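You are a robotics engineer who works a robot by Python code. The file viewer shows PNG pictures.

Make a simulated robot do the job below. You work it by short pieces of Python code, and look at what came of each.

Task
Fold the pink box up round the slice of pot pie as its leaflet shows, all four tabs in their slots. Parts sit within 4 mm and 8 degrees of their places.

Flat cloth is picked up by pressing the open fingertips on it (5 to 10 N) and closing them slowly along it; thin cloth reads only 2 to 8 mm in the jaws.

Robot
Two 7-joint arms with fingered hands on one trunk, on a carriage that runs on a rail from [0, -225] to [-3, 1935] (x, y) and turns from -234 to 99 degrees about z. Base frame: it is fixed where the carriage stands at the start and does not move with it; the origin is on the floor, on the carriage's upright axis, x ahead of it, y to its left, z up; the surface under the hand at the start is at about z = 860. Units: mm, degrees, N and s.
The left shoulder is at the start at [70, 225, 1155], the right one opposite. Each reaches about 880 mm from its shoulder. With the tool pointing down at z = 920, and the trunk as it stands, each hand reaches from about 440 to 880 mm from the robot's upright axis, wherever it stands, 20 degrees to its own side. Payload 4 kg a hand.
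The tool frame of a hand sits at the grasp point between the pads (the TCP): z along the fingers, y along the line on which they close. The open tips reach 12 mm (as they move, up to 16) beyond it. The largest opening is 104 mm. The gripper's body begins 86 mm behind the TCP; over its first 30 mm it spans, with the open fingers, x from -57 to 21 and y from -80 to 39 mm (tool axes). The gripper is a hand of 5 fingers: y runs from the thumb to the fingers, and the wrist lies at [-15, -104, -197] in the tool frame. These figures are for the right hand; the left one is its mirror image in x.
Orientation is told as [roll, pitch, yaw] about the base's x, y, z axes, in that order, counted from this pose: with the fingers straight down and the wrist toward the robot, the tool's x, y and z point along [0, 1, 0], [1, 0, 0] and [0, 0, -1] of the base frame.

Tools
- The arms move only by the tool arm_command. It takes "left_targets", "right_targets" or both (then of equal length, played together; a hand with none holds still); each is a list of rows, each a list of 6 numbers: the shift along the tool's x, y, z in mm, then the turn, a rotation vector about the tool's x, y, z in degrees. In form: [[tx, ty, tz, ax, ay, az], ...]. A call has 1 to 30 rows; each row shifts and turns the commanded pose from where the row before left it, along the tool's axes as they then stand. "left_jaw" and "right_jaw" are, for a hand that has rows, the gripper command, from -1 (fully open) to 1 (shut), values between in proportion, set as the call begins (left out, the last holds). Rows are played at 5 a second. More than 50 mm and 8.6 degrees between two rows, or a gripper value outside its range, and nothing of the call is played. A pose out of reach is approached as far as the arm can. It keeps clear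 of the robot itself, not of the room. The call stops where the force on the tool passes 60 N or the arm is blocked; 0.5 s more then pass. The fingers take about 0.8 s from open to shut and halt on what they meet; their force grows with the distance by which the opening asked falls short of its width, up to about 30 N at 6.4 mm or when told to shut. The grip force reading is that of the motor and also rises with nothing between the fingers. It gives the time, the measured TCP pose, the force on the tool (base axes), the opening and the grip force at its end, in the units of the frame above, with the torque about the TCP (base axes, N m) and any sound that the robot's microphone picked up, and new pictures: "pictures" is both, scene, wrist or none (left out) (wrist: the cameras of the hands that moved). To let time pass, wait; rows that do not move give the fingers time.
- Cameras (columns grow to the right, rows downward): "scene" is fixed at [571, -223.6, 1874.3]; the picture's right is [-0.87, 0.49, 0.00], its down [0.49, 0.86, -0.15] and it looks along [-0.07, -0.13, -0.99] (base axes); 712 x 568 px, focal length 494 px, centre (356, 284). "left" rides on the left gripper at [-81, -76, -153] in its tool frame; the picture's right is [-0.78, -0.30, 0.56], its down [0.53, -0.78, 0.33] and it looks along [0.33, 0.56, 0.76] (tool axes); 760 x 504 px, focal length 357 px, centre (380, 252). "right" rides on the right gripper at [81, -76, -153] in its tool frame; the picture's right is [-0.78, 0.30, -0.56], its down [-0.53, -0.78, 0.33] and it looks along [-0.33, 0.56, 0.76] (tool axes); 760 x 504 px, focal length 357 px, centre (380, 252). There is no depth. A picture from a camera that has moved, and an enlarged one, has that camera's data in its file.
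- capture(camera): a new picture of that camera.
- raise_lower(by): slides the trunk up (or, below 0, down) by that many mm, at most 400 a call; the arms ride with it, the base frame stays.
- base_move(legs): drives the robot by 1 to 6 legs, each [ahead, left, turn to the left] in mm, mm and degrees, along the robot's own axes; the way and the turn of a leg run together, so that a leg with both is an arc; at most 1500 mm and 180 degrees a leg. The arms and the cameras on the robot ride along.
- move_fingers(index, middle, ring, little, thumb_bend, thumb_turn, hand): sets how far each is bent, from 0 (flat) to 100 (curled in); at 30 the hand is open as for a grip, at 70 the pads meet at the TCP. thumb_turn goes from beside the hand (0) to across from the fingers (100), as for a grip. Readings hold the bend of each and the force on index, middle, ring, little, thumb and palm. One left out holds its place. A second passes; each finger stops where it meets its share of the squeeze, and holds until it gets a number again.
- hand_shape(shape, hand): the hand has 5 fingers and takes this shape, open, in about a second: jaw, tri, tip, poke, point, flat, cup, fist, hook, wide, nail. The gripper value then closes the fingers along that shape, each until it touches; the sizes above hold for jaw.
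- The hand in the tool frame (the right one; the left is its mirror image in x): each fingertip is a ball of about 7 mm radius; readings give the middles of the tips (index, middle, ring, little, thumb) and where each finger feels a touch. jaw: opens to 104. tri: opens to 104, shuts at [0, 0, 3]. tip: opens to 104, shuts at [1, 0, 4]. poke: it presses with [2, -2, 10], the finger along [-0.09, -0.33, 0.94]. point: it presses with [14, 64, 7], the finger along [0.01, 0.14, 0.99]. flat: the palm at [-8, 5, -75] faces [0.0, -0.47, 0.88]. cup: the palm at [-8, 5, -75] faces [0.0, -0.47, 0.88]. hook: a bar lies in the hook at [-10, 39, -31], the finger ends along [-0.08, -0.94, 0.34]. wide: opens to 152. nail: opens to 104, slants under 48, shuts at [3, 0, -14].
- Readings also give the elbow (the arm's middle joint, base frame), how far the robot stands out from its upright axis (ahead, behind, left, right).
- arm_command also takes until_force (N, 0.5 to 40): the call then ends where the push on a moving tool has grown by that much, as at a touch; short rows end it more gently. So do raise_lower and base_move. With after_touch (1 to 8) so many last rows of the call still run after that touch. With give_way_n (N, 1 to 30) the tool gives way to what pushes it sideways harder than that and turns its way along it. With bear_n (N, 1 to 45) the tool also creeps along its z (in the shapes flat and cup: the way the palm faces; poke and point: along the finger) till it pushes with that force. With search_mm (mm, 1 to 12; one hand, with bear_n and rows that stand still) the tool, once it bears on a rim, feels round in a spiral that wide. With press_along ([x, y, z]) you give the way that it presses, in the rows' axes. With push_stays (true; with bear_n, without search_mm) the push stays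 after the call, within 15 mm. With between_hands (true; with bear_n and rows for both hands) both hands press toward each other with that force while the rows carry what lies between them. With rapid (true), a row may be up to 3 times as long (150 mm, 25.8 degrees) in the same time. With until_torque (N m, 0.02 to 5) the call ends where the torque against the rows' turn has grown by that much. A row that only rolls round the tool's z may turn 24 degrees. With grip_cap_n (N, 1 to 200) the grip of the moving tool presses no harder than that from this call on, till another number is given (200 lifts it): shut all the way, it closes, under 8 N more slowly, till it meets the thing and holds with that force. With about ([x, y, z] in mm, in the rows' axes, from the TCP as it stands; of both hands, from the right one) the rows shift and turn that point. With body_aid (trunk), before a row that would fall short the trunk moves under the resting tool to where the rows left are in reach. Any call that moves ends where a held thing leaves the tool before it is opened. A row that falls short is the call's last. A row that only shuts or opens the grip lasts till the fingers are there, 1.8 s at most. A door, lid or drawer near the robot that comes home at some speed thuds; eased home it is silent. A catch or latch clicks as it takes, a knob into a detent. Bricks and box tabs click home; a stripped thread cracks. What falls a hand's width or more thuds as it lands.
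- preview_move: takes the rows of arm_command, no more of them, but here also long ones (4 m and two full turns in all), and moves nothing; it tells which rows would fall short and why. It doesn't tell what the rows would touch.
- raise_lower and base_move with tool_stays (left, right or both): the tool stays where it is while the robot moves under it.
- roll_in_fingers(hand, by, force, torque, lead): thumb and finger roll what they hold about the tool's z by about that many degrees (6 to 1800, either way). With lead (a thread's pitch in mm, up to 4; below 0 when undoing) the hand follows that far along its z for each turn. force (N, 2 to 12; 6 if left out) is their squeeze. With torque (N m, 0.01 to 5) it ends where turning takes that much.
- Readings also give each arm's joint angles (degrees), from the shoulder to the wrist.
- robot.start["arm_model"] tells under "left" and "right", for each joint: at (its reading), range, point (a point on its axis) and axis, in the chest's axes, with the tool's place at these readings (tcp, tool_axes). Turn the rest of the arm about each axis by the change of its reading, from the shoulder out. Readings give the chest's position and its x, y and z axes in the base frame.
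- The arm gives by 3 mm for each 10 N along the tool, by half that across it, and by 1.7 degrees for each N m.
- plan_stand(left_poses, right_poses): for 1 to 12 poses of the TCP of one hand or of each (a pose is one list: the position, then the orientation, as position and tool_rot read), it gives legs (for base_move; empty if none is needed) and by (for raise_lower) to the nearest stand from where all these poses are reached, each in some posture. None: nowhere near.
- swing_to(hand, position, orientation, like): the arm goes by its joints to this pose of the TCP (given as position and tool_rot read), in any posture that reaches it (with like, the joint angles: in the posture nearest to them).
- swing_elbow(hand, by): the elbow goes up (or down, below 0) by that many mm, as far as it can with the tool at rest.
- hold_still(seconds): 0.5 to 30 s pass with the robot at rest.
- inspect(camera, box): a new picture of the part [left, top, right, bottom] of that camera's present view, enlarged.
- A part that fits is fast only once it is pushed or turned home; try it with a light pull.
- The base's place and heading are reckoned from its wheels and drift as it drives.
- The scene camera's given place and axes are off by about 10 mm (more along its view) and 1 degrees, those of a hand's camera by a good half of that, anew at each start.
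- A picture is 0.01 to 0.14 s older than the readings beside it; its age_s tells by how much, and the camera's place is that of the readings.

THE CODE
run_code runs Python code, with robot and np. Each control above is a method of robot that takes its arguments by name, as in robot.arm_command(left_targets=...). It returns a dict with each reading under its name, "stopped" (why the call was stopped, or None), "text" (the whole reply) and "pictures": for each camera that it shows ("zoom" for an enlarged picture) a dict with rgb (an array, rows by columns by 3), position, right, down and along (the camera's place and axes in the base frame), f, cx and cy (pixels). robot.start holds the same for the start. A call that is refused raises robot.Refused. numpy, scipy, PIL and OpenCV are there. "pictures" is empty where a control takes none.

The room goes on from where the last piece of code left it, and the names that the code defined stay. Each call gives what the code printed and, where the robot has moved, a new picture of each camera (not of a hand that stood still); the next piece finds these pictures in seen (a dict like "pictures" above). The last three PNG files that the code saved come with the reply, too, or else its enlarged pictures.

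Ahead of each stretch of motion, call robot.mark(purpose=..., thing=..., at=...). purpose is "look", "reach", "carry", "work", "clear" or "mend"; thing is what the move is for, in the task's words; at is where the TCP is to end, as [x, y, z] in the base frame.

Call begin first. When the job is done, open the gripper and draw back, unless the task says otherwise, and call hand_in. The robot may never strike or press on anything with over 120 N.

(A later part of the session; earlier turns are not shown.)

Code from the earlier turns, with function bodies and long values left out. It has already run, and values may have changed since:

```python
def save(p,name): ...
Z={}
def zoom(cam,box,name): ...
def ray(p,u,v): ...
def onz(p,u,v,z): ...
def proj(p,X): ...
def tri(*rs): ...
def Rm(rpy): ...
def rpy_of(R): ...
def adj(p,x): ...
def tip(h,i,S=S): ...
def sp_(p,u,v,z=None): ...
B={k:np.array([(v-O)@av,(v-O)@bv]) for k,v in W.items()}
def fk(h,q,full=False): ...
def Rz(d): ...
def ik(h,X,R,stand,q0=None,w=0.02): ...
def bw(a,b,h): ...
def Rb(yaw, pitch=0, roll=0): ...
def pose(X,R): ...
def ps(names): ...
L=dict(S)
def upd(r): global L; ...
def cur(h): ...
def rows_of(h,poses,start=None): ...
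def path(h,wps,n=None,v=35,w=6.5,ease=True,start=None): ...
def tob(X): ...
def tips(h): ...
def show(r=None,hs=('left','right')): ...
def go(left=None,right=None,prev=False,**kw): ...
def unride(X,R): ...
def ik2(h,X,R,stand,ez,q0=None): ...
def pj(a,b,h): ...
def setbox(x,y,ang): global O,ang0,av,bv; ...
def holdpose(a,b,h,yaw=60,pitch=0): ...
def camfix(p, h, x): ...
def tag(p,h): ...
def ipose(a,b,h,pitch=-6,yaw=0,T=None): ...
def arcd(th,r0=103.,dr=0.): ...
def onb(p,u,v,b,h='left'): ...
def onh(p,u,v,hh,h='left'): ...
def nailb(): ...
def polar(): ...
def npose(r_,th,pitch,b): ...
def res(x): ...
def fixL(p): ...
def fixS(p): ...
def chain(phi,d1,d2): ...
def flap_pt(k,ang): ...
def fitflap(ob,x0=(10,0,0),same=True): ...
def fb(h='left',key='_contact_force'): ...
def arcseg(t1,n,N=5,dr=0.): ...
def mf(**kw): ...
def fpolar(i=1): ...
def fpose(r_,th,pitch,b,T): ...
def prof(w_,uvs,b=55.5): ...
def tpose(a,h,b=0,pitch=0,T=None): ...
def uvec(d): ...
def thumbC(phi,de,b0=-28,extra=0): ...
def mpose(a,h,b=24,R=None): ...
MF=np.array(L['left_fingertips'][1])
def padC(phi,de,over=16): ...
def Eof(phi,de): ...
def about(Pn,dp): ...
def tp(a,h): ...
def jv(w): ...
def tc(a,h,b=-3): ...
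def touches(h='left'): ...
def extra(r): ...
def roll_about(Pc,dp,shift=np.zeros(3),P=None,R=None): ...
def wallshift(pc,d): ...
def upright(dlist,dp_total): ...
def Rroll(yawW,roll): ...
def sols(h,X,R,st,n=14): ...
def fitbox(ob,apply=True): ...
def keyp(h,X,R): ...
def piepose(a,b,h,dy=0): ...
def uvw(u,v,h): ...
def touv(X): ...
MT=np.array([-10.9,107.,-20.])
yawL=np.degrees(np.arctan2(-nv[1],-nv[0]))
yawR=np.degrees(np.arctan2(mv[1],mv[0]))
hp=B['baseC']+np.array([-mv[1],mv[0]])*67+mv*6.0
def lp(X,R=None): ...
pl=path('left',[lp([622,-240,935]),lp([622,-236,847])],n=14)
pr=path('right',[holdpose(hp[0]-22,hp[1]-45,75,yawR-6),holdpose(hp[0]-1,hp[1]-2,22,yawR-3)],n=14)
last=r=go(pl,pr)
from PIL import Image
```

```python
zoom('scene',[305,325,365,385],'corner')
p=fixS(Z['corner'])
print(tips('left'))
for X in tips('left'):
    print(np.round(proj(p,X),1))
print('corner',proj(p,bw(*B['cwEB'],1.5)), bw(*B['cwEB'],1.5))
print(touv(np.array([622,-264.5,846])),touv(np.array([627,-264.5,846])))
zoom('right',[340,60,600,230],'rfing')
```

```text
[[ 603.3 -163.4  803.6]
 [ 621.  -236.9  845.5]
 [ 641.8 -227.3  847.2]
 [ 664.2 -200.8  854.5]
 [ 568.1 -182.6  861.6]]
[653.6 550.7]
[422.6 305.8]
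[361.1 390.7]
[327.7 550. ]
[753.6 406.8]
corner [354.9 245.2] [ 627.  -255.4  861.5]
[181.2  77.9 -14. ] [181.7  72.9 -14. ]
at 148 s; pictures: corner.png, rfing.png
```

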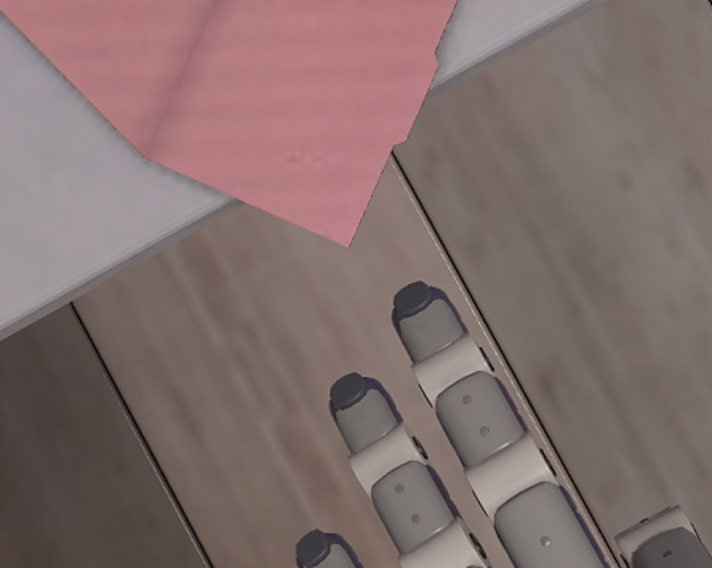

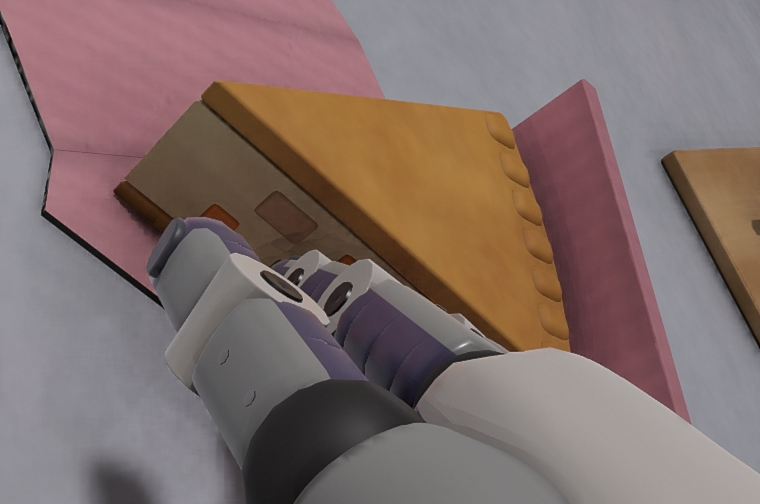

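```python
def lpu(u,v,h,pitch,yaw=None):
    return lp(uvw(u,v,h),Rb(yawL+6 if yaw is None else yaw,pitch))
print(touv(np.array([626.5,-265.5,846])))
WP=[(180.6,73.3,-14,14),(177.5,73,8,14),(162,71.5,55,14),(134,69,95,14),(95,66,120,14),(50,63,128,13),(10,61,124,12),(-15.6,60,118,11),(-41,60,102.6,9),(-56.5,60,79.3,7),(-60,60,58.3,6)]
poses=[lpu(*w) for w in WP]
r_=go(left=poses,prev=True)
print(r_ if not isinstance(r_,dict) else r_.get('text'))
q0=L['left_joint angles']
for w,ps in zip(WP,poses):
    try:
        o=ik2('left',ps[0],ps[1],(-213.7,-49,1154),1086,q0)
        print(w,np.round(ps[0]),o)
    except Exception as e: print('err',e); break
```

```text
[180.6  73.3 -14. ]
every row is in reach
left fingertips at the last pose, as now bent (base frame): [[601.0, -427.0, 889.0], [619.0, -506.0, 920.0], [640.0, -496.0, 923.0], [662.0, -471.0, 933.0], [566.0, -455.0, 944.0]]
every row is in reach
left fingertips at the last pose, as now bent (base frame): [[601.0, -427.0, 889.0], [619.0, -506.0, 920.0], [640.0, -496.0, 923.0], [662.0, -471.0, 933.0], [566.0, -455.0, 944.0]]
(180.6, 73.3, -14, 14) [ 615. -167.  802.] (array([ 117.4,  112.7, -138.5,   98. ,  130.8,  -44.7,  -80.2]), np.float64(7.627626031058591e-05), array([ 391.5,  164.7, 1086. ]), array([627.6, -17.4, 968. ]))
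(177.5, 73, 8, 14) [ 615. -170.  824.] (array([ 116.7,  113.8, -133.9,  100.2,  127.4,  -47. ,  -75.4]), np.float64(0.0001382099830915836), array([ 386.5,  167.7, 1086. ]), array([627.6, -20.5, 990. ]))
(162, 71.5, 55, 14) [ 615. -185.  871.] (array([ 117.4,  114.2, -126.6,  104.4,  121.9,  -51.2,  -65.1]), np.float64(0.00032423494906070493), array([ 385.5,  168.3, 1086. ]), array([ 627.7,  -36.1, 1037. ]))
(134, 69, 95, 14) [ 615. -213.  911.] (array([ 121.3,  112.1, -123.9,  107.5,  117.5,  -53.6,  -55.1]), np.float64(0.00046972381935009587), array([ 398.7,  160.1, 1086. ]), array([ 627.7,  -64.2, 1077. ]))
(95, 66, 120, 14) [ 614. -253.  936.] (array([ 129.8,  108.2, -128.6,  109.2,  113.1,  -53.6,  -46. ]), np.float64(0.0006306358385030933), array([ 422.4,  143. , 1086. ]), array([ 627.1, -103.3, 1102. ]))
(50, 63, 128, 13) [ 613. -297.  946.] (array([ 147.9,  103.8, -145.2,  109.6,  107.2,  -52.8,  -37. ]), np.float64(0.0011865305082271978), array([ 451.6,  117.1, 1086.1]), array([ 626. , -150.6, 1114.3]))
(10, 61, 124, 12) [ 611. -336.  943.] (array([ 141.1,   91.7, -147. ,  108.9,  112.6,  -40.9,  -34.9]), np.float64(0.9948169877599536), array([ 481.3,   93.9, 1144.3]), array([ 623.8, -191.8, 1114.4]))
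(-15.6, 60, 118, 11) [ 610. -361.  939.] (array([ 14.6,  78. , -12.8, 107.7,  98.8, -50.9, -26.3]), np.float64(0.005123372279767346), array([ 490.7,   70.1, 1086.2]), array([ 623.1, -220.7, 1112.8]))
(-41, 60, 102.6, 9) [ 608. -385.  927.] (array([ 33.1,  76.2, -32.8, 106.1,  94.9, -50.5, -22.1]), np.float64(0.003142069092901144), array([ 505. ,   47.5, 1086.3]), array([ 620.8, -250.9, 1105.7]))
(-56.5, 60, 79.3, 7) [ 606. -399.  908.] (array([ 42.9,  74.3, -45.4, 104.4,  92.3, -49.3, -19.9]), np.float64(0.0022156481374053785), array([ 513.7,   31.3, 1086.2]), array([ 619.5, -271.4, 1090.6]))
(-60, 60, 58.3, 6) [ 606. -402.  888.] (array([ 46. ,  73.7, -51.4, 103.3,  91.5, -47.2, -19.9]), np.float64(0.002015900789117135), array([ 516.4,   25.9, 1086.2]), array([ 619.2, -277.6, 1073.6]))
at 148 s; pictures: scene
```

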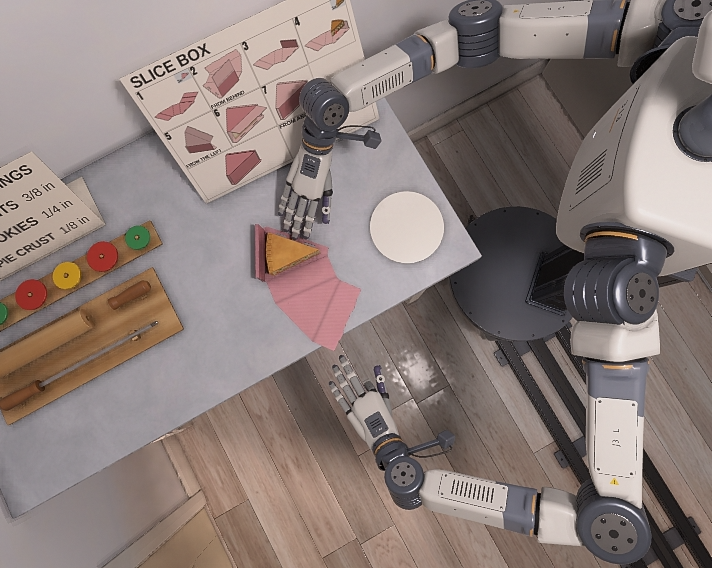

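```python
zoom('scene',[270,215,325,265],'rf')
p=fixS(Z['rf'])
for X in tips('right'):
    print(np.round(tob(X),1),np.round(proj(p,X),1))
for k in ['baseC','tipR','s3c','s4a']:
    print(k,np.round(proj(p,bw(*B[k],1.5)),1))
print(np.round(proj(p,bw(-123.6,-1.5,32.5)),1),np.round(proj(p,bw(-21,-42,32.5)),1))
```

```text
[-98.7 -34.6  27.2] [459.5 228.6]
[-73.  -35.5  20.6] [324.6 239.1]
[-57.5 -50.4  24.8] [235.3 159. ]
[-47.9 -83.8  33.3] [171.6 -26.7]
[-139.9  -60.    48.6] [669.   52.3]
baseC [ 17.4 134.3]
tipR [709.2 367.2]
s3c [234.7 242.4]
s4a [435.7 308.8]
[598.4 392.3] [ 31.2 202.7]
at 148 s; pictures: rf.png
```

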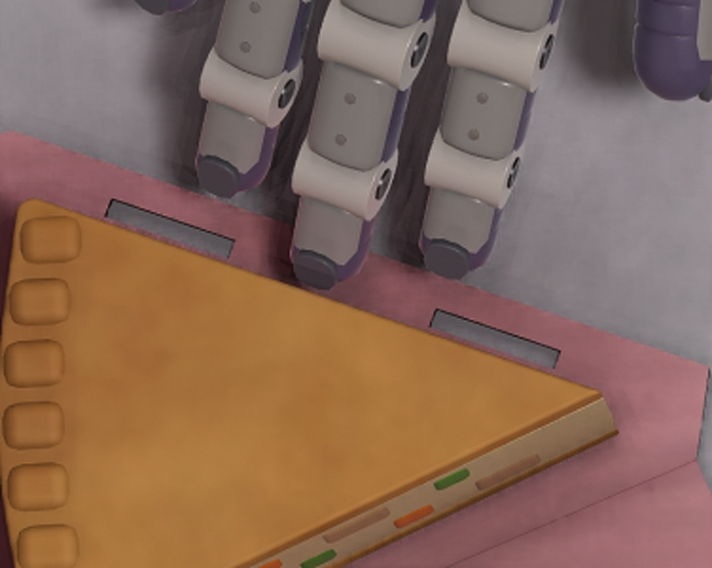

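```python
Xr,Rr=cur('right')
tr=(Xr+np.array([0,0,-11.0]),Rr)
robot.mark(purpose='reach',thing='side wall and lid',at=[float(x) for x in lpu(*WP[0])[0]])
pl=path('left',[lpu(*WP[0])],n=4); pr=path('right',[tr],n=4)
r=go(left=pl,right=pr,until_force=3); last=r; extra(r)
print(tob(tips('right')[1]),touv(tips('left')[1]))
robot.mark(purpose='work',thing="hold the box's floor down",at=[float(x) for x in tr[0]])
r=robot.arm_command(right_targets=[[0]*6]*4,bear_n=10,push_stays=True,press_along=[0,0,1]); upd(r); last=r; extra(r); show(r)
print(tob(tips('right')[1]),touches('right'))
zoom('scene',[225,190,385,380],'blank')
zoom('left',[200,0,400,200],'lcorner')
```

```text
stopped: None t 149.9 {"left joints allow a turn about the tool's z of": [130.0, -30.0], "right joints allow a turn about the tool's z of": [120.0, -30.0]}
left pos [615.1, -168.8, 804.5] box [-196.1  279.3  -55.5] rot [0.1, -14.0, -89.1] F [0.0, 0.9, 0.1] T [0.02, -0.02, 0.0] w 55.9 g 0.0 ff [0.0, 0.2, 0.0, 0.1, 0.0, 0.0]
    elbow [389.0, 162.4, 1090.4] q [115.4, 112.8, -136.8, 98.4, 131.5, -44.3, -80.5] chest z 1154.2
    tips(box) [[-189.8, 254.7, -53.5], [-141.1, 196.9, -11.6], [-126.9, 214.7, -9.9], [-118.6, 248.5, -2.6], [-212.7, 221.8, 4.5]]
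right pos [495.8, -564.4, 851.9] box [-126.  -127.9   -8.1] rot [-0.1, 0.0, 39.0] F [0.1, -0.2, 0.1] T [-0.02, 0.0, 0.01] w 0.0 g 0.1 ff [0.1, 0.1, 0.0, 0.0, 0.1, 0.1]
    elbow [100.3, -635.1, 1030.3] q [66.8, -1.6, -66.1, 56.4, 80.3, -66.4, -40.7] chest z 1154.2
    tips(box) [[-97.7, -35.3, 17.4], [-71.9, -36.2, 10.8], [-56.4, -51.2, 15.1], [-46.0, -84.0, 24.8], [-138.9, -60.6, 38.6]]
{}
[-71.9 -36.2  10.8] [179.1  72.3 -11.6]
{'left_mean force': [-0.04, 0.25, 0.14], 'right_mean force': [-1.12, -0.79, 2.88], 'right_still pressing with': 10}
stopped: None t 151.1 {'left_mean force': [-0.04, 0.25, 0.14], 'right_mean force': [-1.12, -0.79, 2.88], 'right_still pressing with': 10, 'right_touch': [None, [-11.3, 109.1, -18.8], None, None, None], "right joints allow a turn about the tool's z of": [120.0, -30.0]}
left pos [614.4, -167.2, 804.1] box [-197.4  280.4  -55.9] rot [0.1, -14.0, -89.1] F [-0.1, 1.0, 1.3] T [0.01, 0.01, 0.0] w 55.9 g 0.0 ff [0.0, 0.0, 0.0, 0.1, 0.0, 0.0]
    elbow [389.0, 162.4, 1090.4] q [115.4, 112.8, -136.8, 98.4, 131.5, -44.4, -80.6] chest z 1154.0
    tips(box) [[-191.2, 255.8, -53.9], [-142.5, 198.0, -12.0], [-128.2, 215.9, -10.3], [-120.0, 249.6, -3.0], [-214.1, 222.9, 4.1]]
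right pos [494.7, -563.9, 841.5] box [-127.2 -127.9  -18.5] rot [-0.3, -1.2, 39.0] F [-0.6, -0.7, 5.0] T [0.3, -0.48, -0.01] w 0.0 g 0.1 ff [0.0, 4.8, 0.0, 0.0, 0.1, 0.0]
    elbow [101.3, -634.3, 1017.8] q [65.5, -1.4, -65.8, 56.0, 80.3, -65.1, -42.1] chest z 1154.0
    tips(box) [[-99.2, -35.8, 8.9], [-72.8, -33.9, 7.4], [-57.9, -51.7, 6.8], [-48.7, -84.3, 15.7], [-140.6, -61.5, 29.3]]
[-72.8 -33.9   7.4] [None, [-72.0, -33.6, 2.6], None, None, None]
at 151 s; pictures: scene, right, left, blank.png, lcorner.png
```

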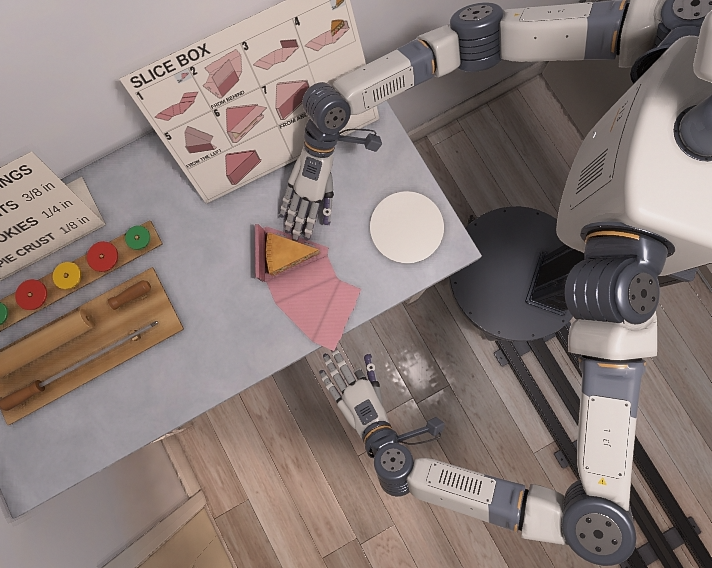

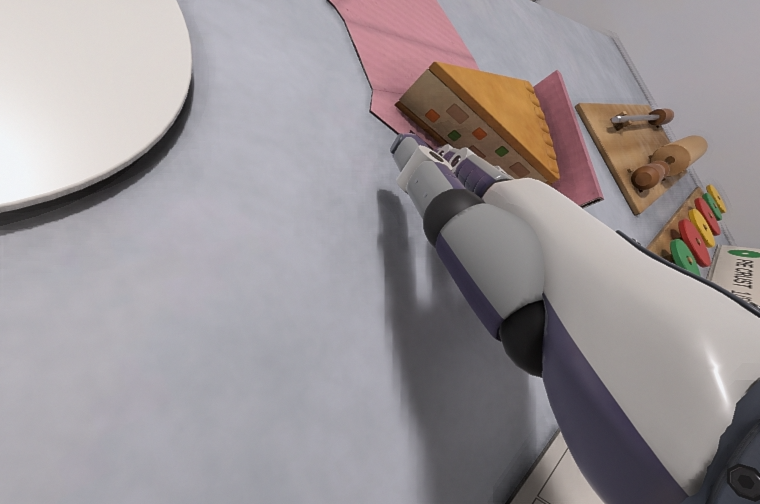

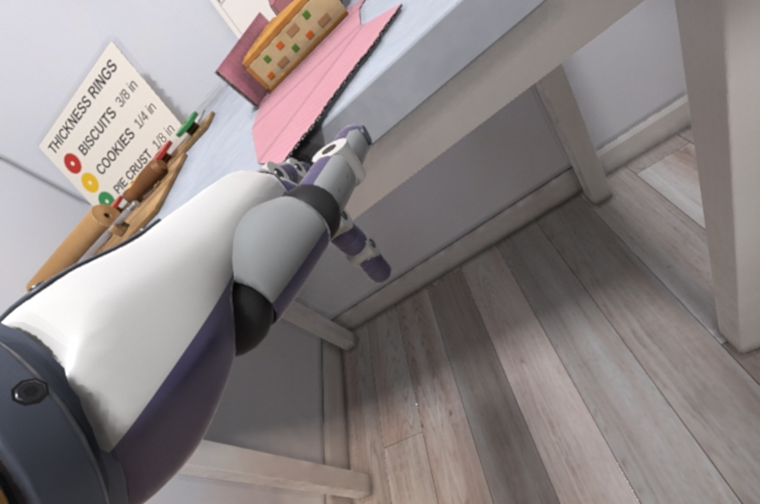

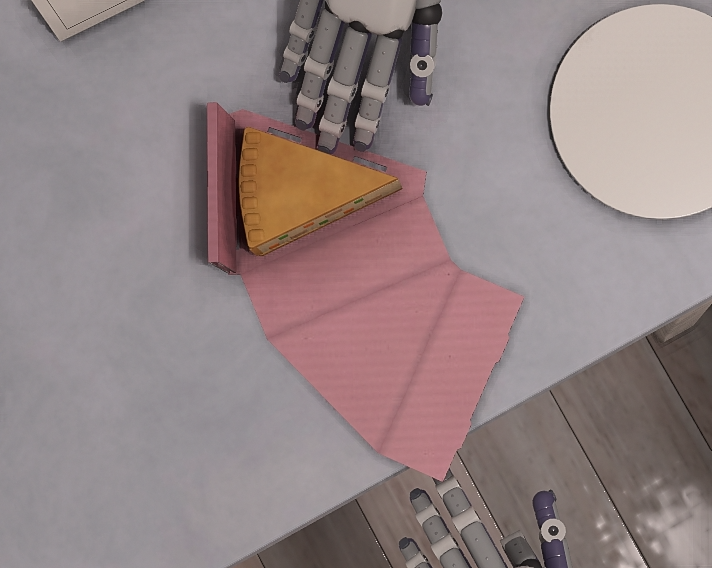

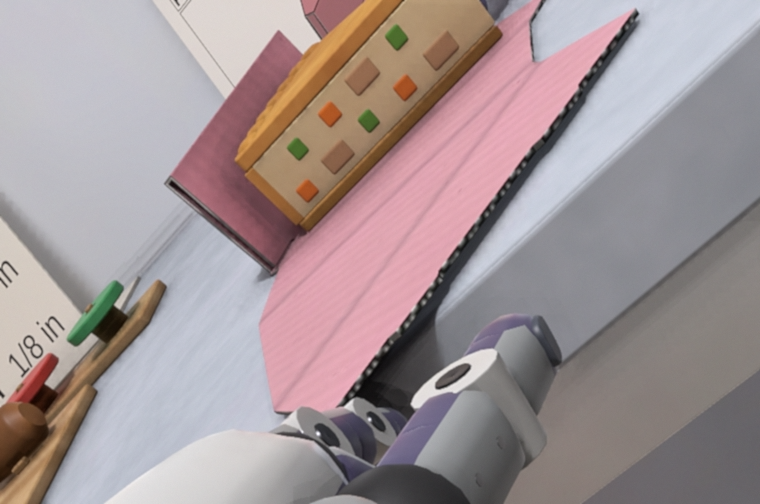

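```python
robot.mark(purpose='work',thing='side wall (step 5)',at=[float(x) for x in lpu(*WP[7])[0]])
pl=path('left',[lpu(178.5,73,10,14),lpu(*WP[2]),lpu(*WP[3])],n=9)
r=go(left=pl); last=r; extra(r)
print(touv(tips('left')[1]),touches('left'),touches('right'))
zoom('scene',[225,190,385,380],'blank')
```

```text
stopped: None t 154.1 {'left_touch': [None, [8.9, 111.9, -19.5], None, None, None], 'right_still pressing with': 10, 'right_touch': [None, [-10.7, 106.2, -16.3], None, None, None], "left joints allow a turn about the tool's z of": [150.0, -30.0]}
left pos [612.9, -214.6, 910.8] box [-177.6  237.4   50.8] rot [0.1, -14.0, -89.1] F [0.2, 1.6, -0.1] T [0.02, 0.01, 0.0] w 55.9 g 0.2 ff [0.0, 0.6, 0.0, 0.1, 0.0, 0.0]
    elbow [401.7, 162.5, 1111.6] q [107.9, 110.1, -115.0, 107.8, 123.3, -49.2, -58.3] chest z 1149.7
    tips(box) [[-171.3, 212.7, 52.8], [-123.1, 155.6, 94.2], [-108.4, 172.8, 96.4], [-100.1, 206.5, 103.7], [-194.2, 179.8, 110.8]]
{'right_still pressing with': 10}
[134.1  70.5  94.2] [None, [-121.8, 149.3, 96.8], None, None, None] [None, [-73.1, -33.1, 1.0], None, None, None]
at 154 s; pictures: scene, left, blank.png
```

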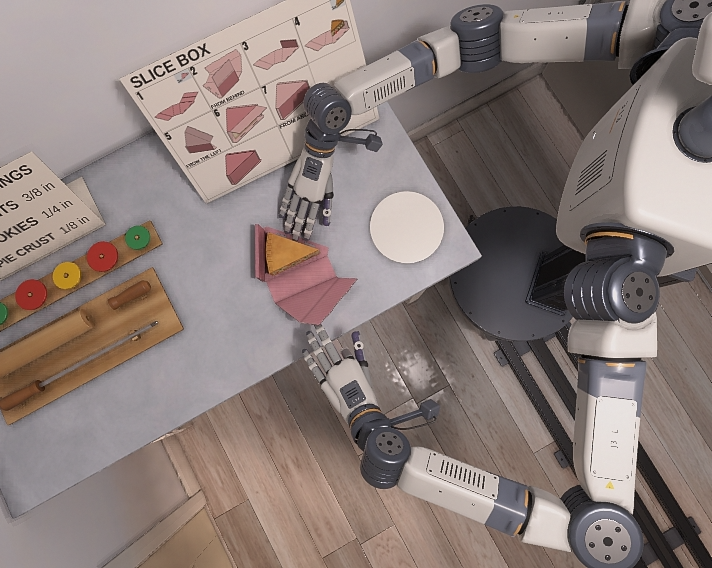

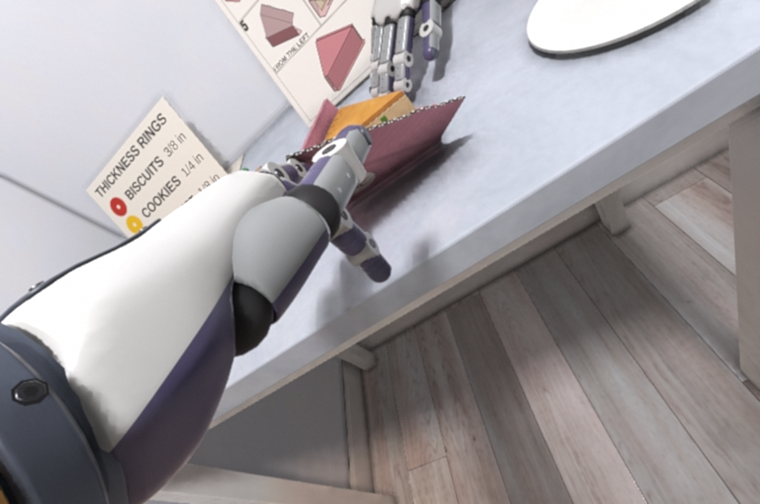

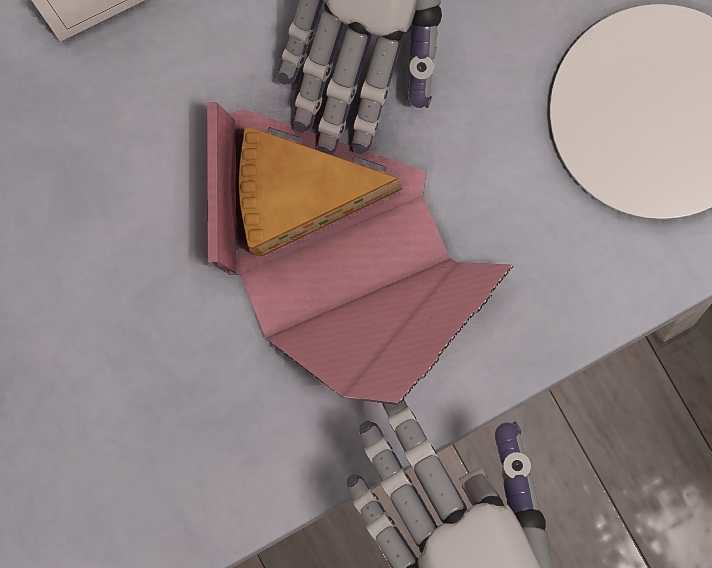

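```python
zoom('scene',[255,245,365,335],'sh')
zoom('right',[250,0,560,200],'rsh')
zoom('left',[270,60,490,240],'lsh')
show()
```

```text
left pos [612.9, -214.6, 910.8] box [-177.6  237.4   50.8] rot [0.1, -14.0, -89.1] F [0.2, 1.6, -0.1] T [0.02, 0.01, 0.0] w 55.9 g 0.2 ff [0.0, 0.6, 0.0, 0.1, 0.0, 0.0]
    elbow [401.7, 162.5, 1111.6] q [107.9, 110.1, -115.0, 107.8, 123.3, -49.2, -58.3] chest z 1149.7
    tips(box) [[-171.3, 212.7, 52.8], [-123.1, 155.6, 94.2], [-108.4, 172.8, 96.4], [-100.1, 206.5, 103.7], [-194.2, 179.8, 110.8]]
right pos [496.9, -561.4, 840.2] box [-126.3 -124.7  -19.8] rot [-0.5, -2.4, 39.0] F [-1.1, -0.9, 10.0] T [0.64, -0.93, -0.03] w 0.0 g 0.1 ff [0.0, 10.2, 0.0, 0.0, 0.1, 0.1]
    elbow [96.9, -636.3, 1014.3] q [65.2, -1.3, -65.2, 56.4, 80.6, -64.4, -42.6] chest z 1149.7
    tips(box) [[-98.7, -33.1, 9.6], [-72.3, -32.9, 5.1], [-57.4, -48.9, 7.7], [-48.3, -81.7, 16.1], [-140.3, -59.1, 29.0]]
at 154 s; pictures: sh.png, rsh.png, lsh.png
```

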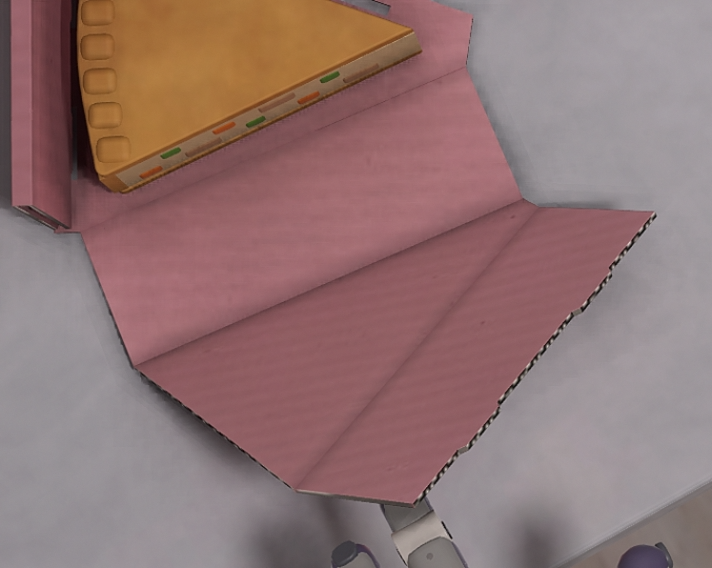

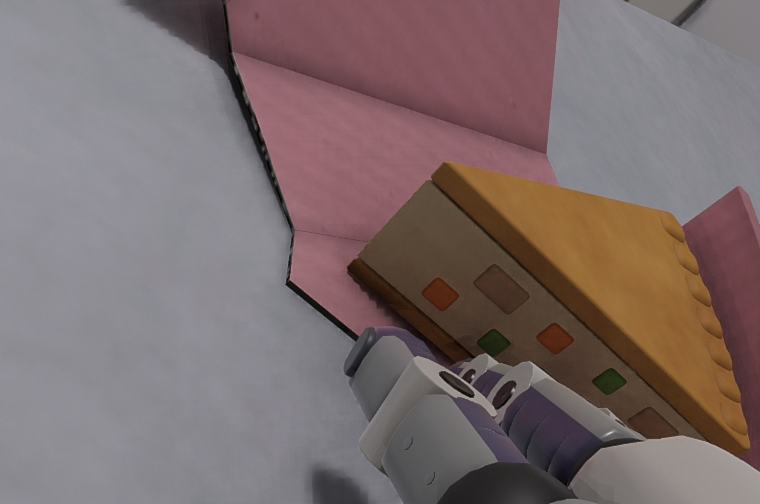

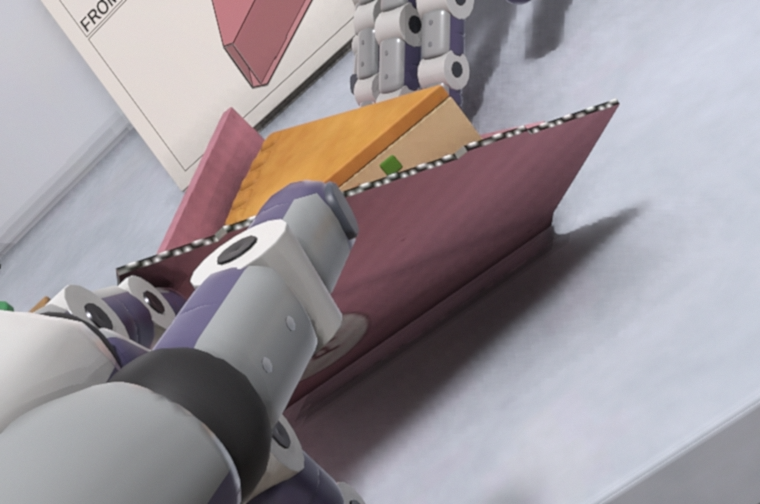

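```python
from scipy.spatial.transform import Rotation as Rot
from scipy.optimize import least_squares
def rot_about(P,A,Bp,deg):
    ax=(Bp-A)/np.linalg.norm(Bp-A)
    return A+Rot.from_rotvec(ax*np.radians(deg)).apply(P-A)
def B3(k,h=1.5): return np.array([B[k][0],B[k][1],h])
def fold(th,h=1.5):
    # returns dict of box-frame 3D points (inner face), hinges on the inner face
    P={k:B3(k,h) for k in ['sideB','tipL','lidB','lidF','cwF','cwB','cwEF','cwEB','t3a','t3b','t4a','t4b','tipR','baseC']}
    H={k:B3(k,0.75) for k in ['sideB','tipL','lidB','lidF','cwF','cwB']}
    for k in ['cwEF','cwEB','t3a','t3b','t4a','t4b']:
        P[k]=rot_about(P[k],H['cwF'],H['cwB'],th[2])
    for k in ['cwEF','cwEB','t3a','t3b','t4a','t4b','cwF','cwB']:
        P[k]=rot_about(P[k],H['lidF'],H['lidB'],th[1])
    for k in ['cwEF','cwEB','t3a','t3b','t4a','t4b','cwF','cwB','lidF','lidB']:
        P[k]=rot_about(P[k],H['tipL'],H['sideB'],th[0])
    return P
print({k:np.round(v,1) for k,v in fold([90,90,90]).items()})
def fitfold(ob,x0,free_box=False,h=1.5):
    def res(x):
        P=fold(x[:3],h); o=[]
        for k,p,u,v in ob:
            X=P[k].copy()
            if free_box:
                c=np.array([-60,0,0]); X=c+Rot.from_euler('z',x[5],degrees=True).apply(X-c)+np.array([x[3],x[4],0])
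            W=bw(*X)
            d=np.linalg.norm(W-p['position'])
            o+=list((np.array(proj(p,W))-[u,v])*d/p['f'])
        return np.array(o)
    s=least_squares(res,list(x0)+([0,0,0] if free_box else []))
    print('fit',np.round(s.x,1),'res',np.round(s.fun,1))
    return s.x
ps=fixS(Z['sh']); pr_=Z['rsh']
ob=[('lidB',ps,133,367),('lidF',ps,524,199),('cwB',ps,295,490),('cwEB',ps,415,504),('cwEF',ps,656,212),('cwF',ps,537,205),('tipL',ps,467,68),('sideB',ps,82,233),('tipR',ps,474,15)]
fitfold(ob,[10,40,0]); fitfold(ob,[10,40,0],True)
ob2=[('lidF',pr_,233,53),('lidB',pr_,547,153),('tipL',pr_,294,231),('tipR',pr_,289,283)]
fitfold(ob2,[10,40,0],True)
```

```text
{'sideB': array([-8.7, 56.3,  1.5]), 'tipL': array([-139.3,    5.3,    1.5]), 'lidB': array([-8.1, 55.7, 50.2]), 'lidF': array([-139.1,    4.6,   50.7]), 'cwF': array([-139. ,   -4.3,   49.9]), 'cwB': array([ -8.4, -55.7,  49.6]), 'cwEF': array([-138.6,   -3.8,    1.1]), 'cwEB': array([ -8.2, -55.1,   0.5]), 't3a': array([-110.6,  -14.8,   -1.1]), 't3b': array([-93.8, -21.5,  -1.2]), 't4a': array([-49.1, -39. ,  -1.1]), 't4b': array([-32.2, -45.7,  -1.5]), 'tipR': array([-142.1,  -12.1,    1.5]), 'baseC': array([-13. , -63.5,   1.5])}
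fit [ 5.6 43.8  2.9] res [ 1.1 -0.4  0.5 -1.   1.4 -1.   1.9 -0.5  0.6 -0.8  0.9 -0.4  0.  -0.8
  0.5  0.2 -0.2 -0.1]
fit [ 5.9 43.3  3.8  0.2  0.2 -0.4] res [ 0.1 -0.5 -0.1 -0.2  0.1 -0.3  0.4 -0.  -0.3 -0.1  0.3  0.5 -0.1 -0.1
 -0.2 -0.  -0.3  0.7]
fit [  5.7 -16.1 232.4   2.    1.1   0.2] res [ 0.2 -0.  -0.2  0.  -0.1  0.3 -0.1 -0.3]
at 154 s; pictures: none, as the robot has not moved
```

```python
def arcp(r_,ang,v,pitch): return lpu(r_*np.cos(np.radians(ang)),v,r_*np.sin(np.radians(ang)),pitch)
pl=path('left',[arcp(166,40,70.5,14),arcp(167,46,70.5,14)],n=4)
r=go(left=pl); last=r; extra(r)
print(touv(tips('left')[1]),touches('left'),touches('right'))
zoom('scene',[255,245,365,335],'sh')
zoom('right',[250,0,560,200],'rsh')
```

```text
stopped: None t 155.4 {'left_touch': [None, [6.8, 113.2, -17.4], None, None, None], 'right_still pressing with': 10, 'right_touch': [None, [-10.4, 105.9, -15.2], None, None, None], "left joints allow a turn about the tool's z of": [150.0, -180.0]}
left pos [614.8, -230.8, 935.4] box [-168.6  223.7   75.4] rot [-0.4, -14.2, -89.5] F [-0.3, 0.9, -0.3] T [0.02, 0.0, 0.0] w 55.9 g 0.1 ff [0.1, 0.5, 0.1, 0.0, 0.0, 0.0]
    elbow [413.5, 151.2, 1116.2] q [107.8, 107.7, -111.6, 108.0, 123.0, -50.8, -54.0] chest z 1149.7
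    tips(box) [[-162.6, 199.1, 77.6], [-114.6, 141.8, 119.1], [-99.7, 158.8, 121.0], [-91.1, 192.6, 128.1], [-185.4, 166.8, 135.9]]
{'right_still pressing with': 10}
[118.1  67.6 119.1] [None, [-114.5, 132.9, 120.0], None, None, None] [None, [-73.4, -33.1, 0.4], None, None, None]
at 155 s; pictures: scene, left, sh.png, rsh.png
```

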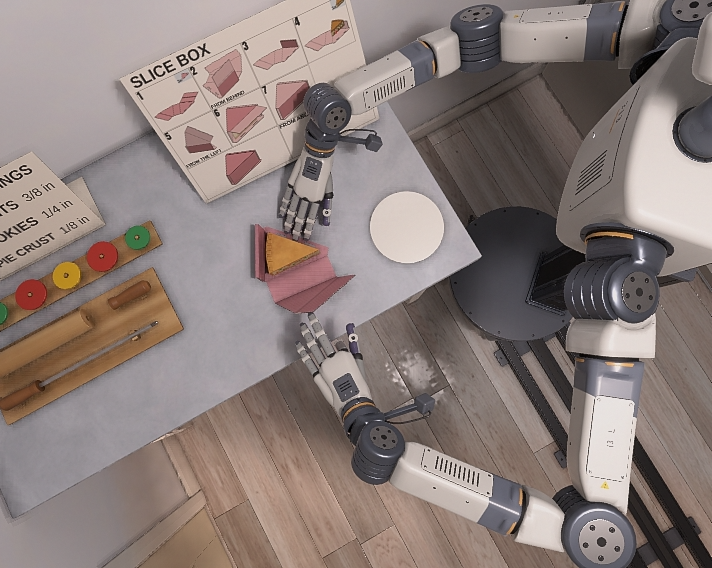

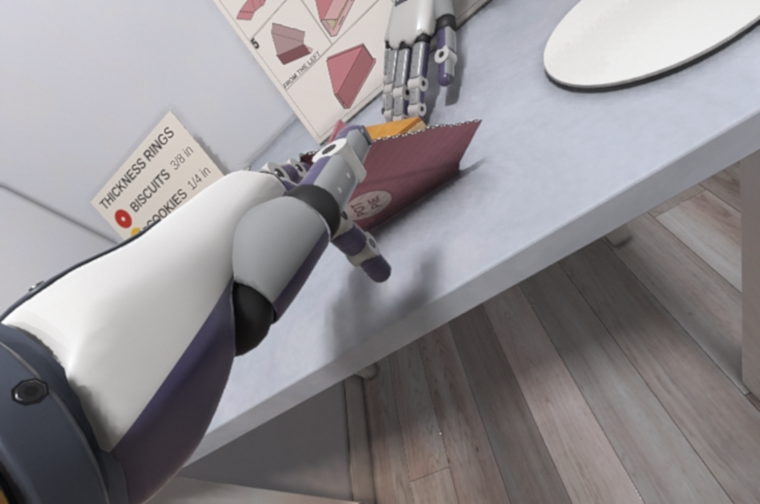

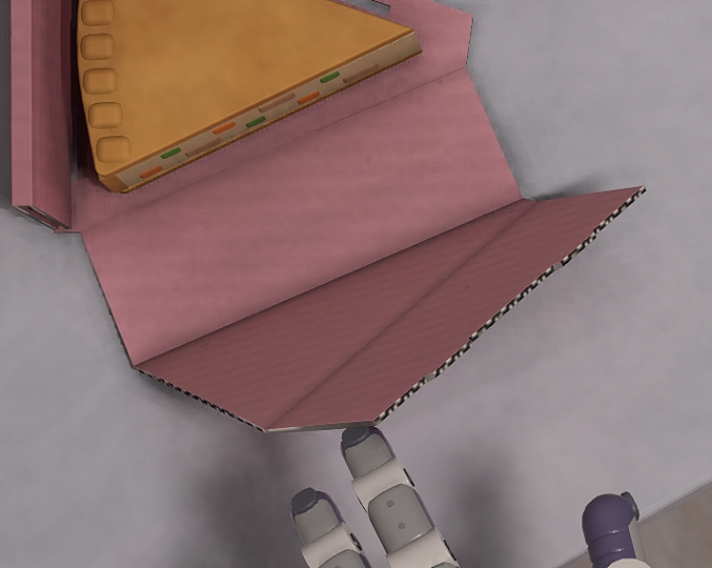

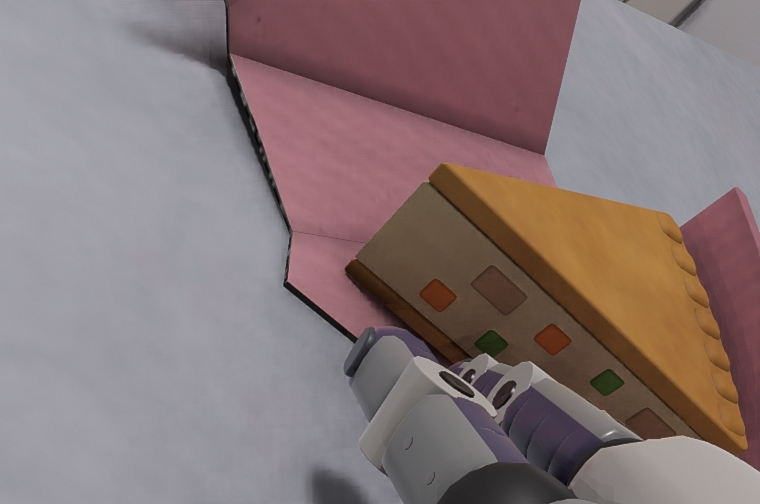

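```python
ps=fixS(Z['sh'])
ob=[('lidB',ps,133,367),('lidF',ps,524,199),('cwB',ps,266,431),('cwEB',ps,374,422),('cwEF',ps,643,186),('tipL',ps,467,68),('sideB',ps,82,233),('tipR',ps,474,15)]
fitfold(ob,[10,50,0],True)
wps=[lpu(108,76,85,14),lpu(94,87,48,14),lpu(82,95,24,14)]
pl=path('left',wps,n=8)
pl2=path('left',[arcp(85.5,24,95,14),arcp(85.5,33,95,14)],n=5,start=pl[-1])
print(go(left=pl+pl2,prev=True)['text'][:400])
```

```text
fit [ 4.8 56.4  4.4  0.2  0.1 -0.6] res [-0.1 -0.5 -0.1  0.2  0.1  0.   0.7 -0.4  0.2 -0.  -0.2  0.1 -0.3 -0.2
 -0.3  0.8]
every row is in reach
left fingertips at the last pose, as now bent (base frame): [[577.0, -296.0, 864.0], [595.0, -369.0, 906.0], [616.0, -360.0, 908.0], [638.0, -334.0, 914.0], [542.0, -316.0, 922.0]]
every row is in reach
left fingertips at the last pose, as now bent (base frame): [[577.0, -296.0, 864.0], [595.0, -369.0, 906.0], [616.0, -360.0, 908.0], [638.0, -334.0, 914.0], [542.0, -316.0, 922.0]]
at 155 s; pictures: scene
```

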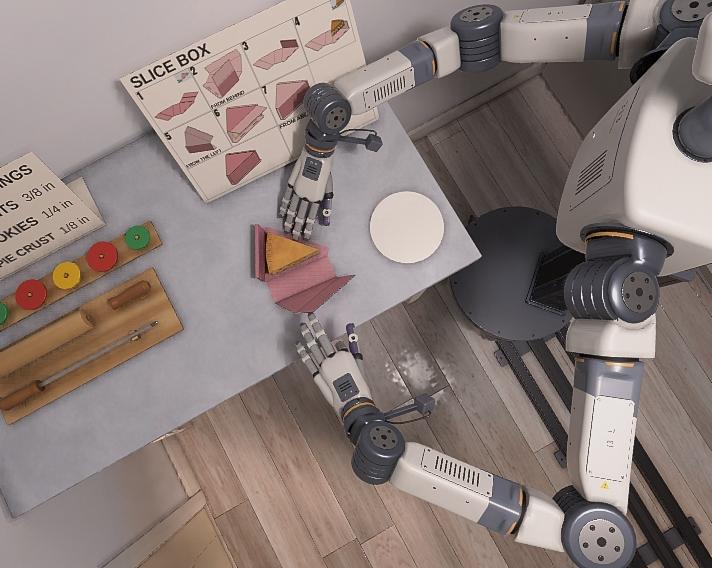

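```python
robot.mark(purpose='work',thing='side wall (step 5)',at=[float(x) for x in pl2[-1][0]])
r=robot.move_fingers(hand='left',index=0); upd(r); print(r['left_bend'])
pl=path('left',wps,n=8)
pl2=path('left',[arcp(85.5,24,95,14),arcp(85.5,33,95,14)],n=5,start=pl[-1])
r=go(left=pl+pl2); last=r; extra(r)
print(L['left_bend'],touv(tips('left')[1]),touches('left'),touches('right'))
zoom('scene',[255,225,365,315],'sh')
zoom('right',[250,0,560,200],'rsh')
```

```text
[12.0, 1.0, 1.0, 2.0, 34.0, 5.0]
stopped: None t 159.9 {'left_touch': [None, [7.6, 111.9, -15.2], None, None, None], 'right_still pressing with': 10, 'right_touch': [None, [-11.0, 106.4, -14.9], None, None, None], "left joints allow a turn about the tool's z of": [160.0, -10.0]}
left pos [582.8, -271.8, 864.3] box [-178.9  172.7    4.3] rot [0.2, -14.1, -89.1] F [-0.3, 2.2, -0.2] T [0.02, 0.02, -0.01] w 39.6 g 0.8 ff [0.0, 1.3, 0.0, 0.0, 0.0, 0.1]
    elbow [439.0, 135.6, 1134.6] q [98.7, 101.6, -119.5, 112.7, 122.6, -30.6, -56.0] chest z 1151.5
    tips(box) [[-148.4, 90.8, 50.5], [-124.7, 92.0, 47.2], [-109.8, 108.2, 50.1], [-101.6, 142.0, 57.4], [-195.7, 115.3, 64.3]]
{'right_still pressing with': 10}
[0.0, 2.0, 1.0, 2.0, 70.0, 0.0] [75.4 95.1 47.2] [None, [-123.9, 83.2, 46.3], None, None, None] [None, [-72.2, -34.2, 1.3], None, None, None]
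at 160 s; pictures: scene, left, sh.png, rsh.png
```

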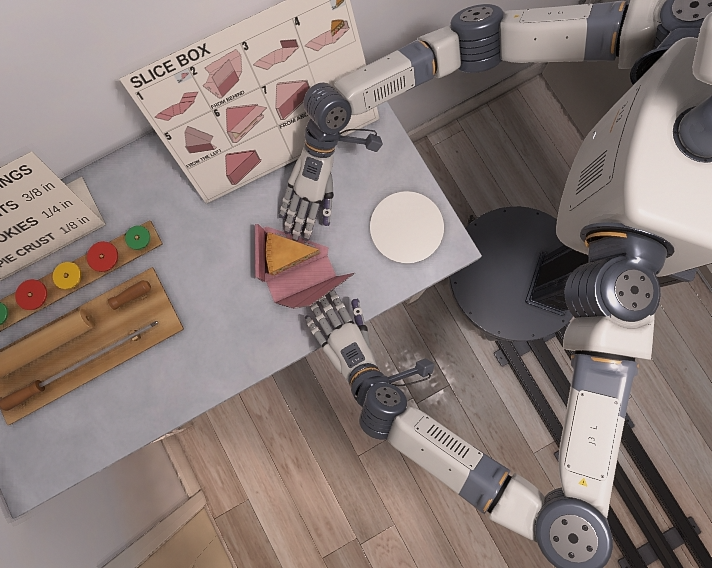

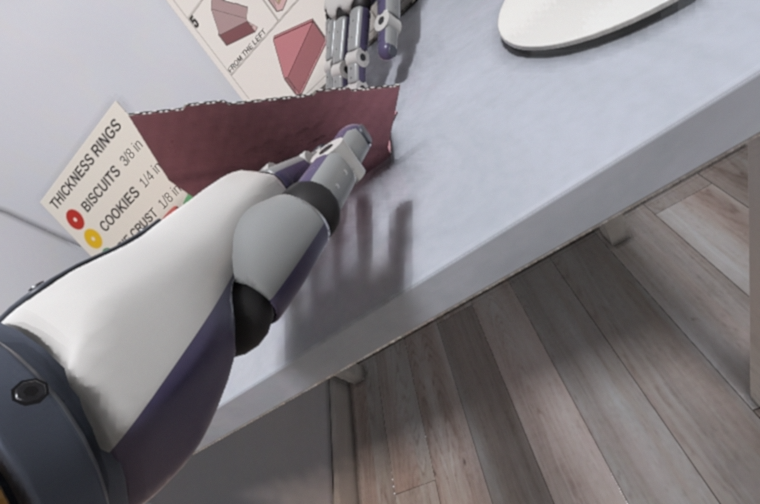

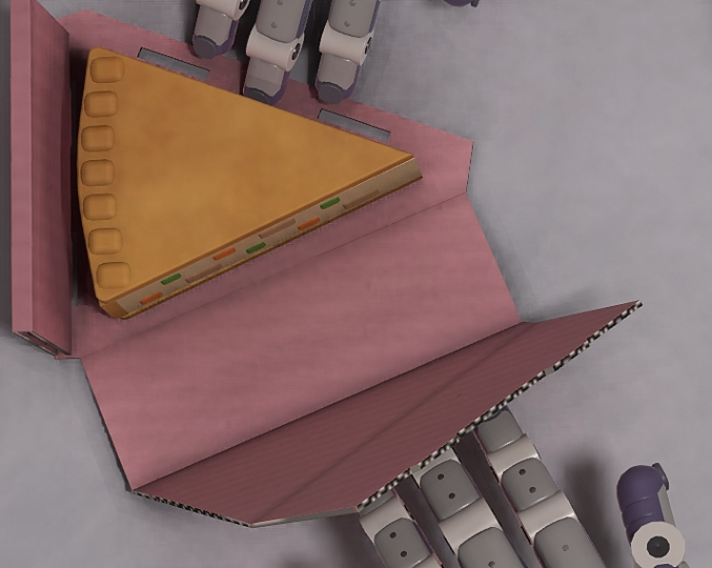

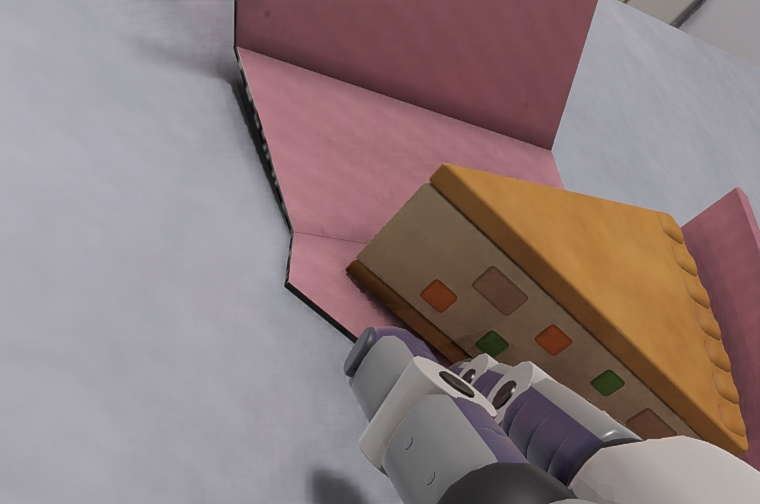

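```python
ps=fixS(Z['sh'])
ob=[('lidB',ps,130,490),('lidF',ps,524,323),('cwB',ps,250,525),('cwEB',ps,359,508),('cwEF',ps,638,301),('tipL',ps,467,194),('sideB',ps,82,359),('tipR',ps,473,142)]
fitfold(ob,[10,50,0],True)
pl=path('left',[lpu(73,105,28,14),lpu(68,114,13.5,14)],n=5)
pl2=path('left',[arcp(68,21,114,14),arcp(68,33,114,14)],n=5,start=pl[-1])
pv=go(left=pl+pl2,prev=True)['text']
if pv.startswith('every row is in reach'):
    robot.mark(purpose='work',thing='side wall (step 5)',at=[float(x) for x in pl2[-1][0]])
    r=go(left=pl+pl2); last=r; extra(r)
    print(L['left_bend'],touv(tips('left')[1]),touches('left'),touches('right'))
    zoom('scene',[255,225,365,315],'sh')
    zoom('right',[250,0,560,200],'rsh')
```

```text
fit [ 8.6 58.4  2.4  0.2  0.  -0.5] res [ 0.3 -0.2 -0.5 -0.   0.3  0.1 -0.1 -0.2  0.6 -0.1 -0.2  0.1 -0.3 -0.2
  0.   0.4]
every row is in reach
left fingertips at the last pose, as now bent (base frame): [[554.0, -375.0, 898.0], [576.0, -384.0, 894.0], [597.0, -376.0, 897.0], [619.0, -350.0, 903.0], [523.0, -332.0, 912.0]]
stopped: None t 162.3 {'left_touch': [None, [5.8, 110.7, -14.2], None, None, None], 'right_still pressing with': 10, 'right_touch': [None, [-11.2, 106.3, -15.3], None, None, None], "left joints allow a turn about the tool's z of": [170.0, 0.0]}
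left pos [565.1, -287.2, 850.8] box [-187.9  151.1   -9.2] rot [0.0, -13.9, -89.5] F [1.1, 2.1, -1.1] T [0.08, 0.02, -0.03] w 39.6 g 1.0 ff [0.0, 2.4, 0.0, 0.0, 0.0, 0.1]
    elbow [448.3, 126.6, 1137.0] q [95.8, 99.5, -119.9, 115.3, 119.7, -26.0, -52.7] chest z 1151.5
    tips(box) [[-157.8, 68.8, 36.7], [-134.1, 70.8, 30.8], [-119.0, 85.9, 36.2], [-110.5, 119.6, 43.5], [-204.8, 93.6, 50.8]]
{'right_still pressing with': 10}
[0.0, 3.0, 1.0, 2.0, 70.0, 0.0] [ 59.2 111.6  30.8] [None, [-135.4, 61.0, 31.2], None, None, None] [None, [-72.0, -34.4, 1.8], None, None, None]
at 162 s; pictures: scene, left, sh.png, rsh.png
```

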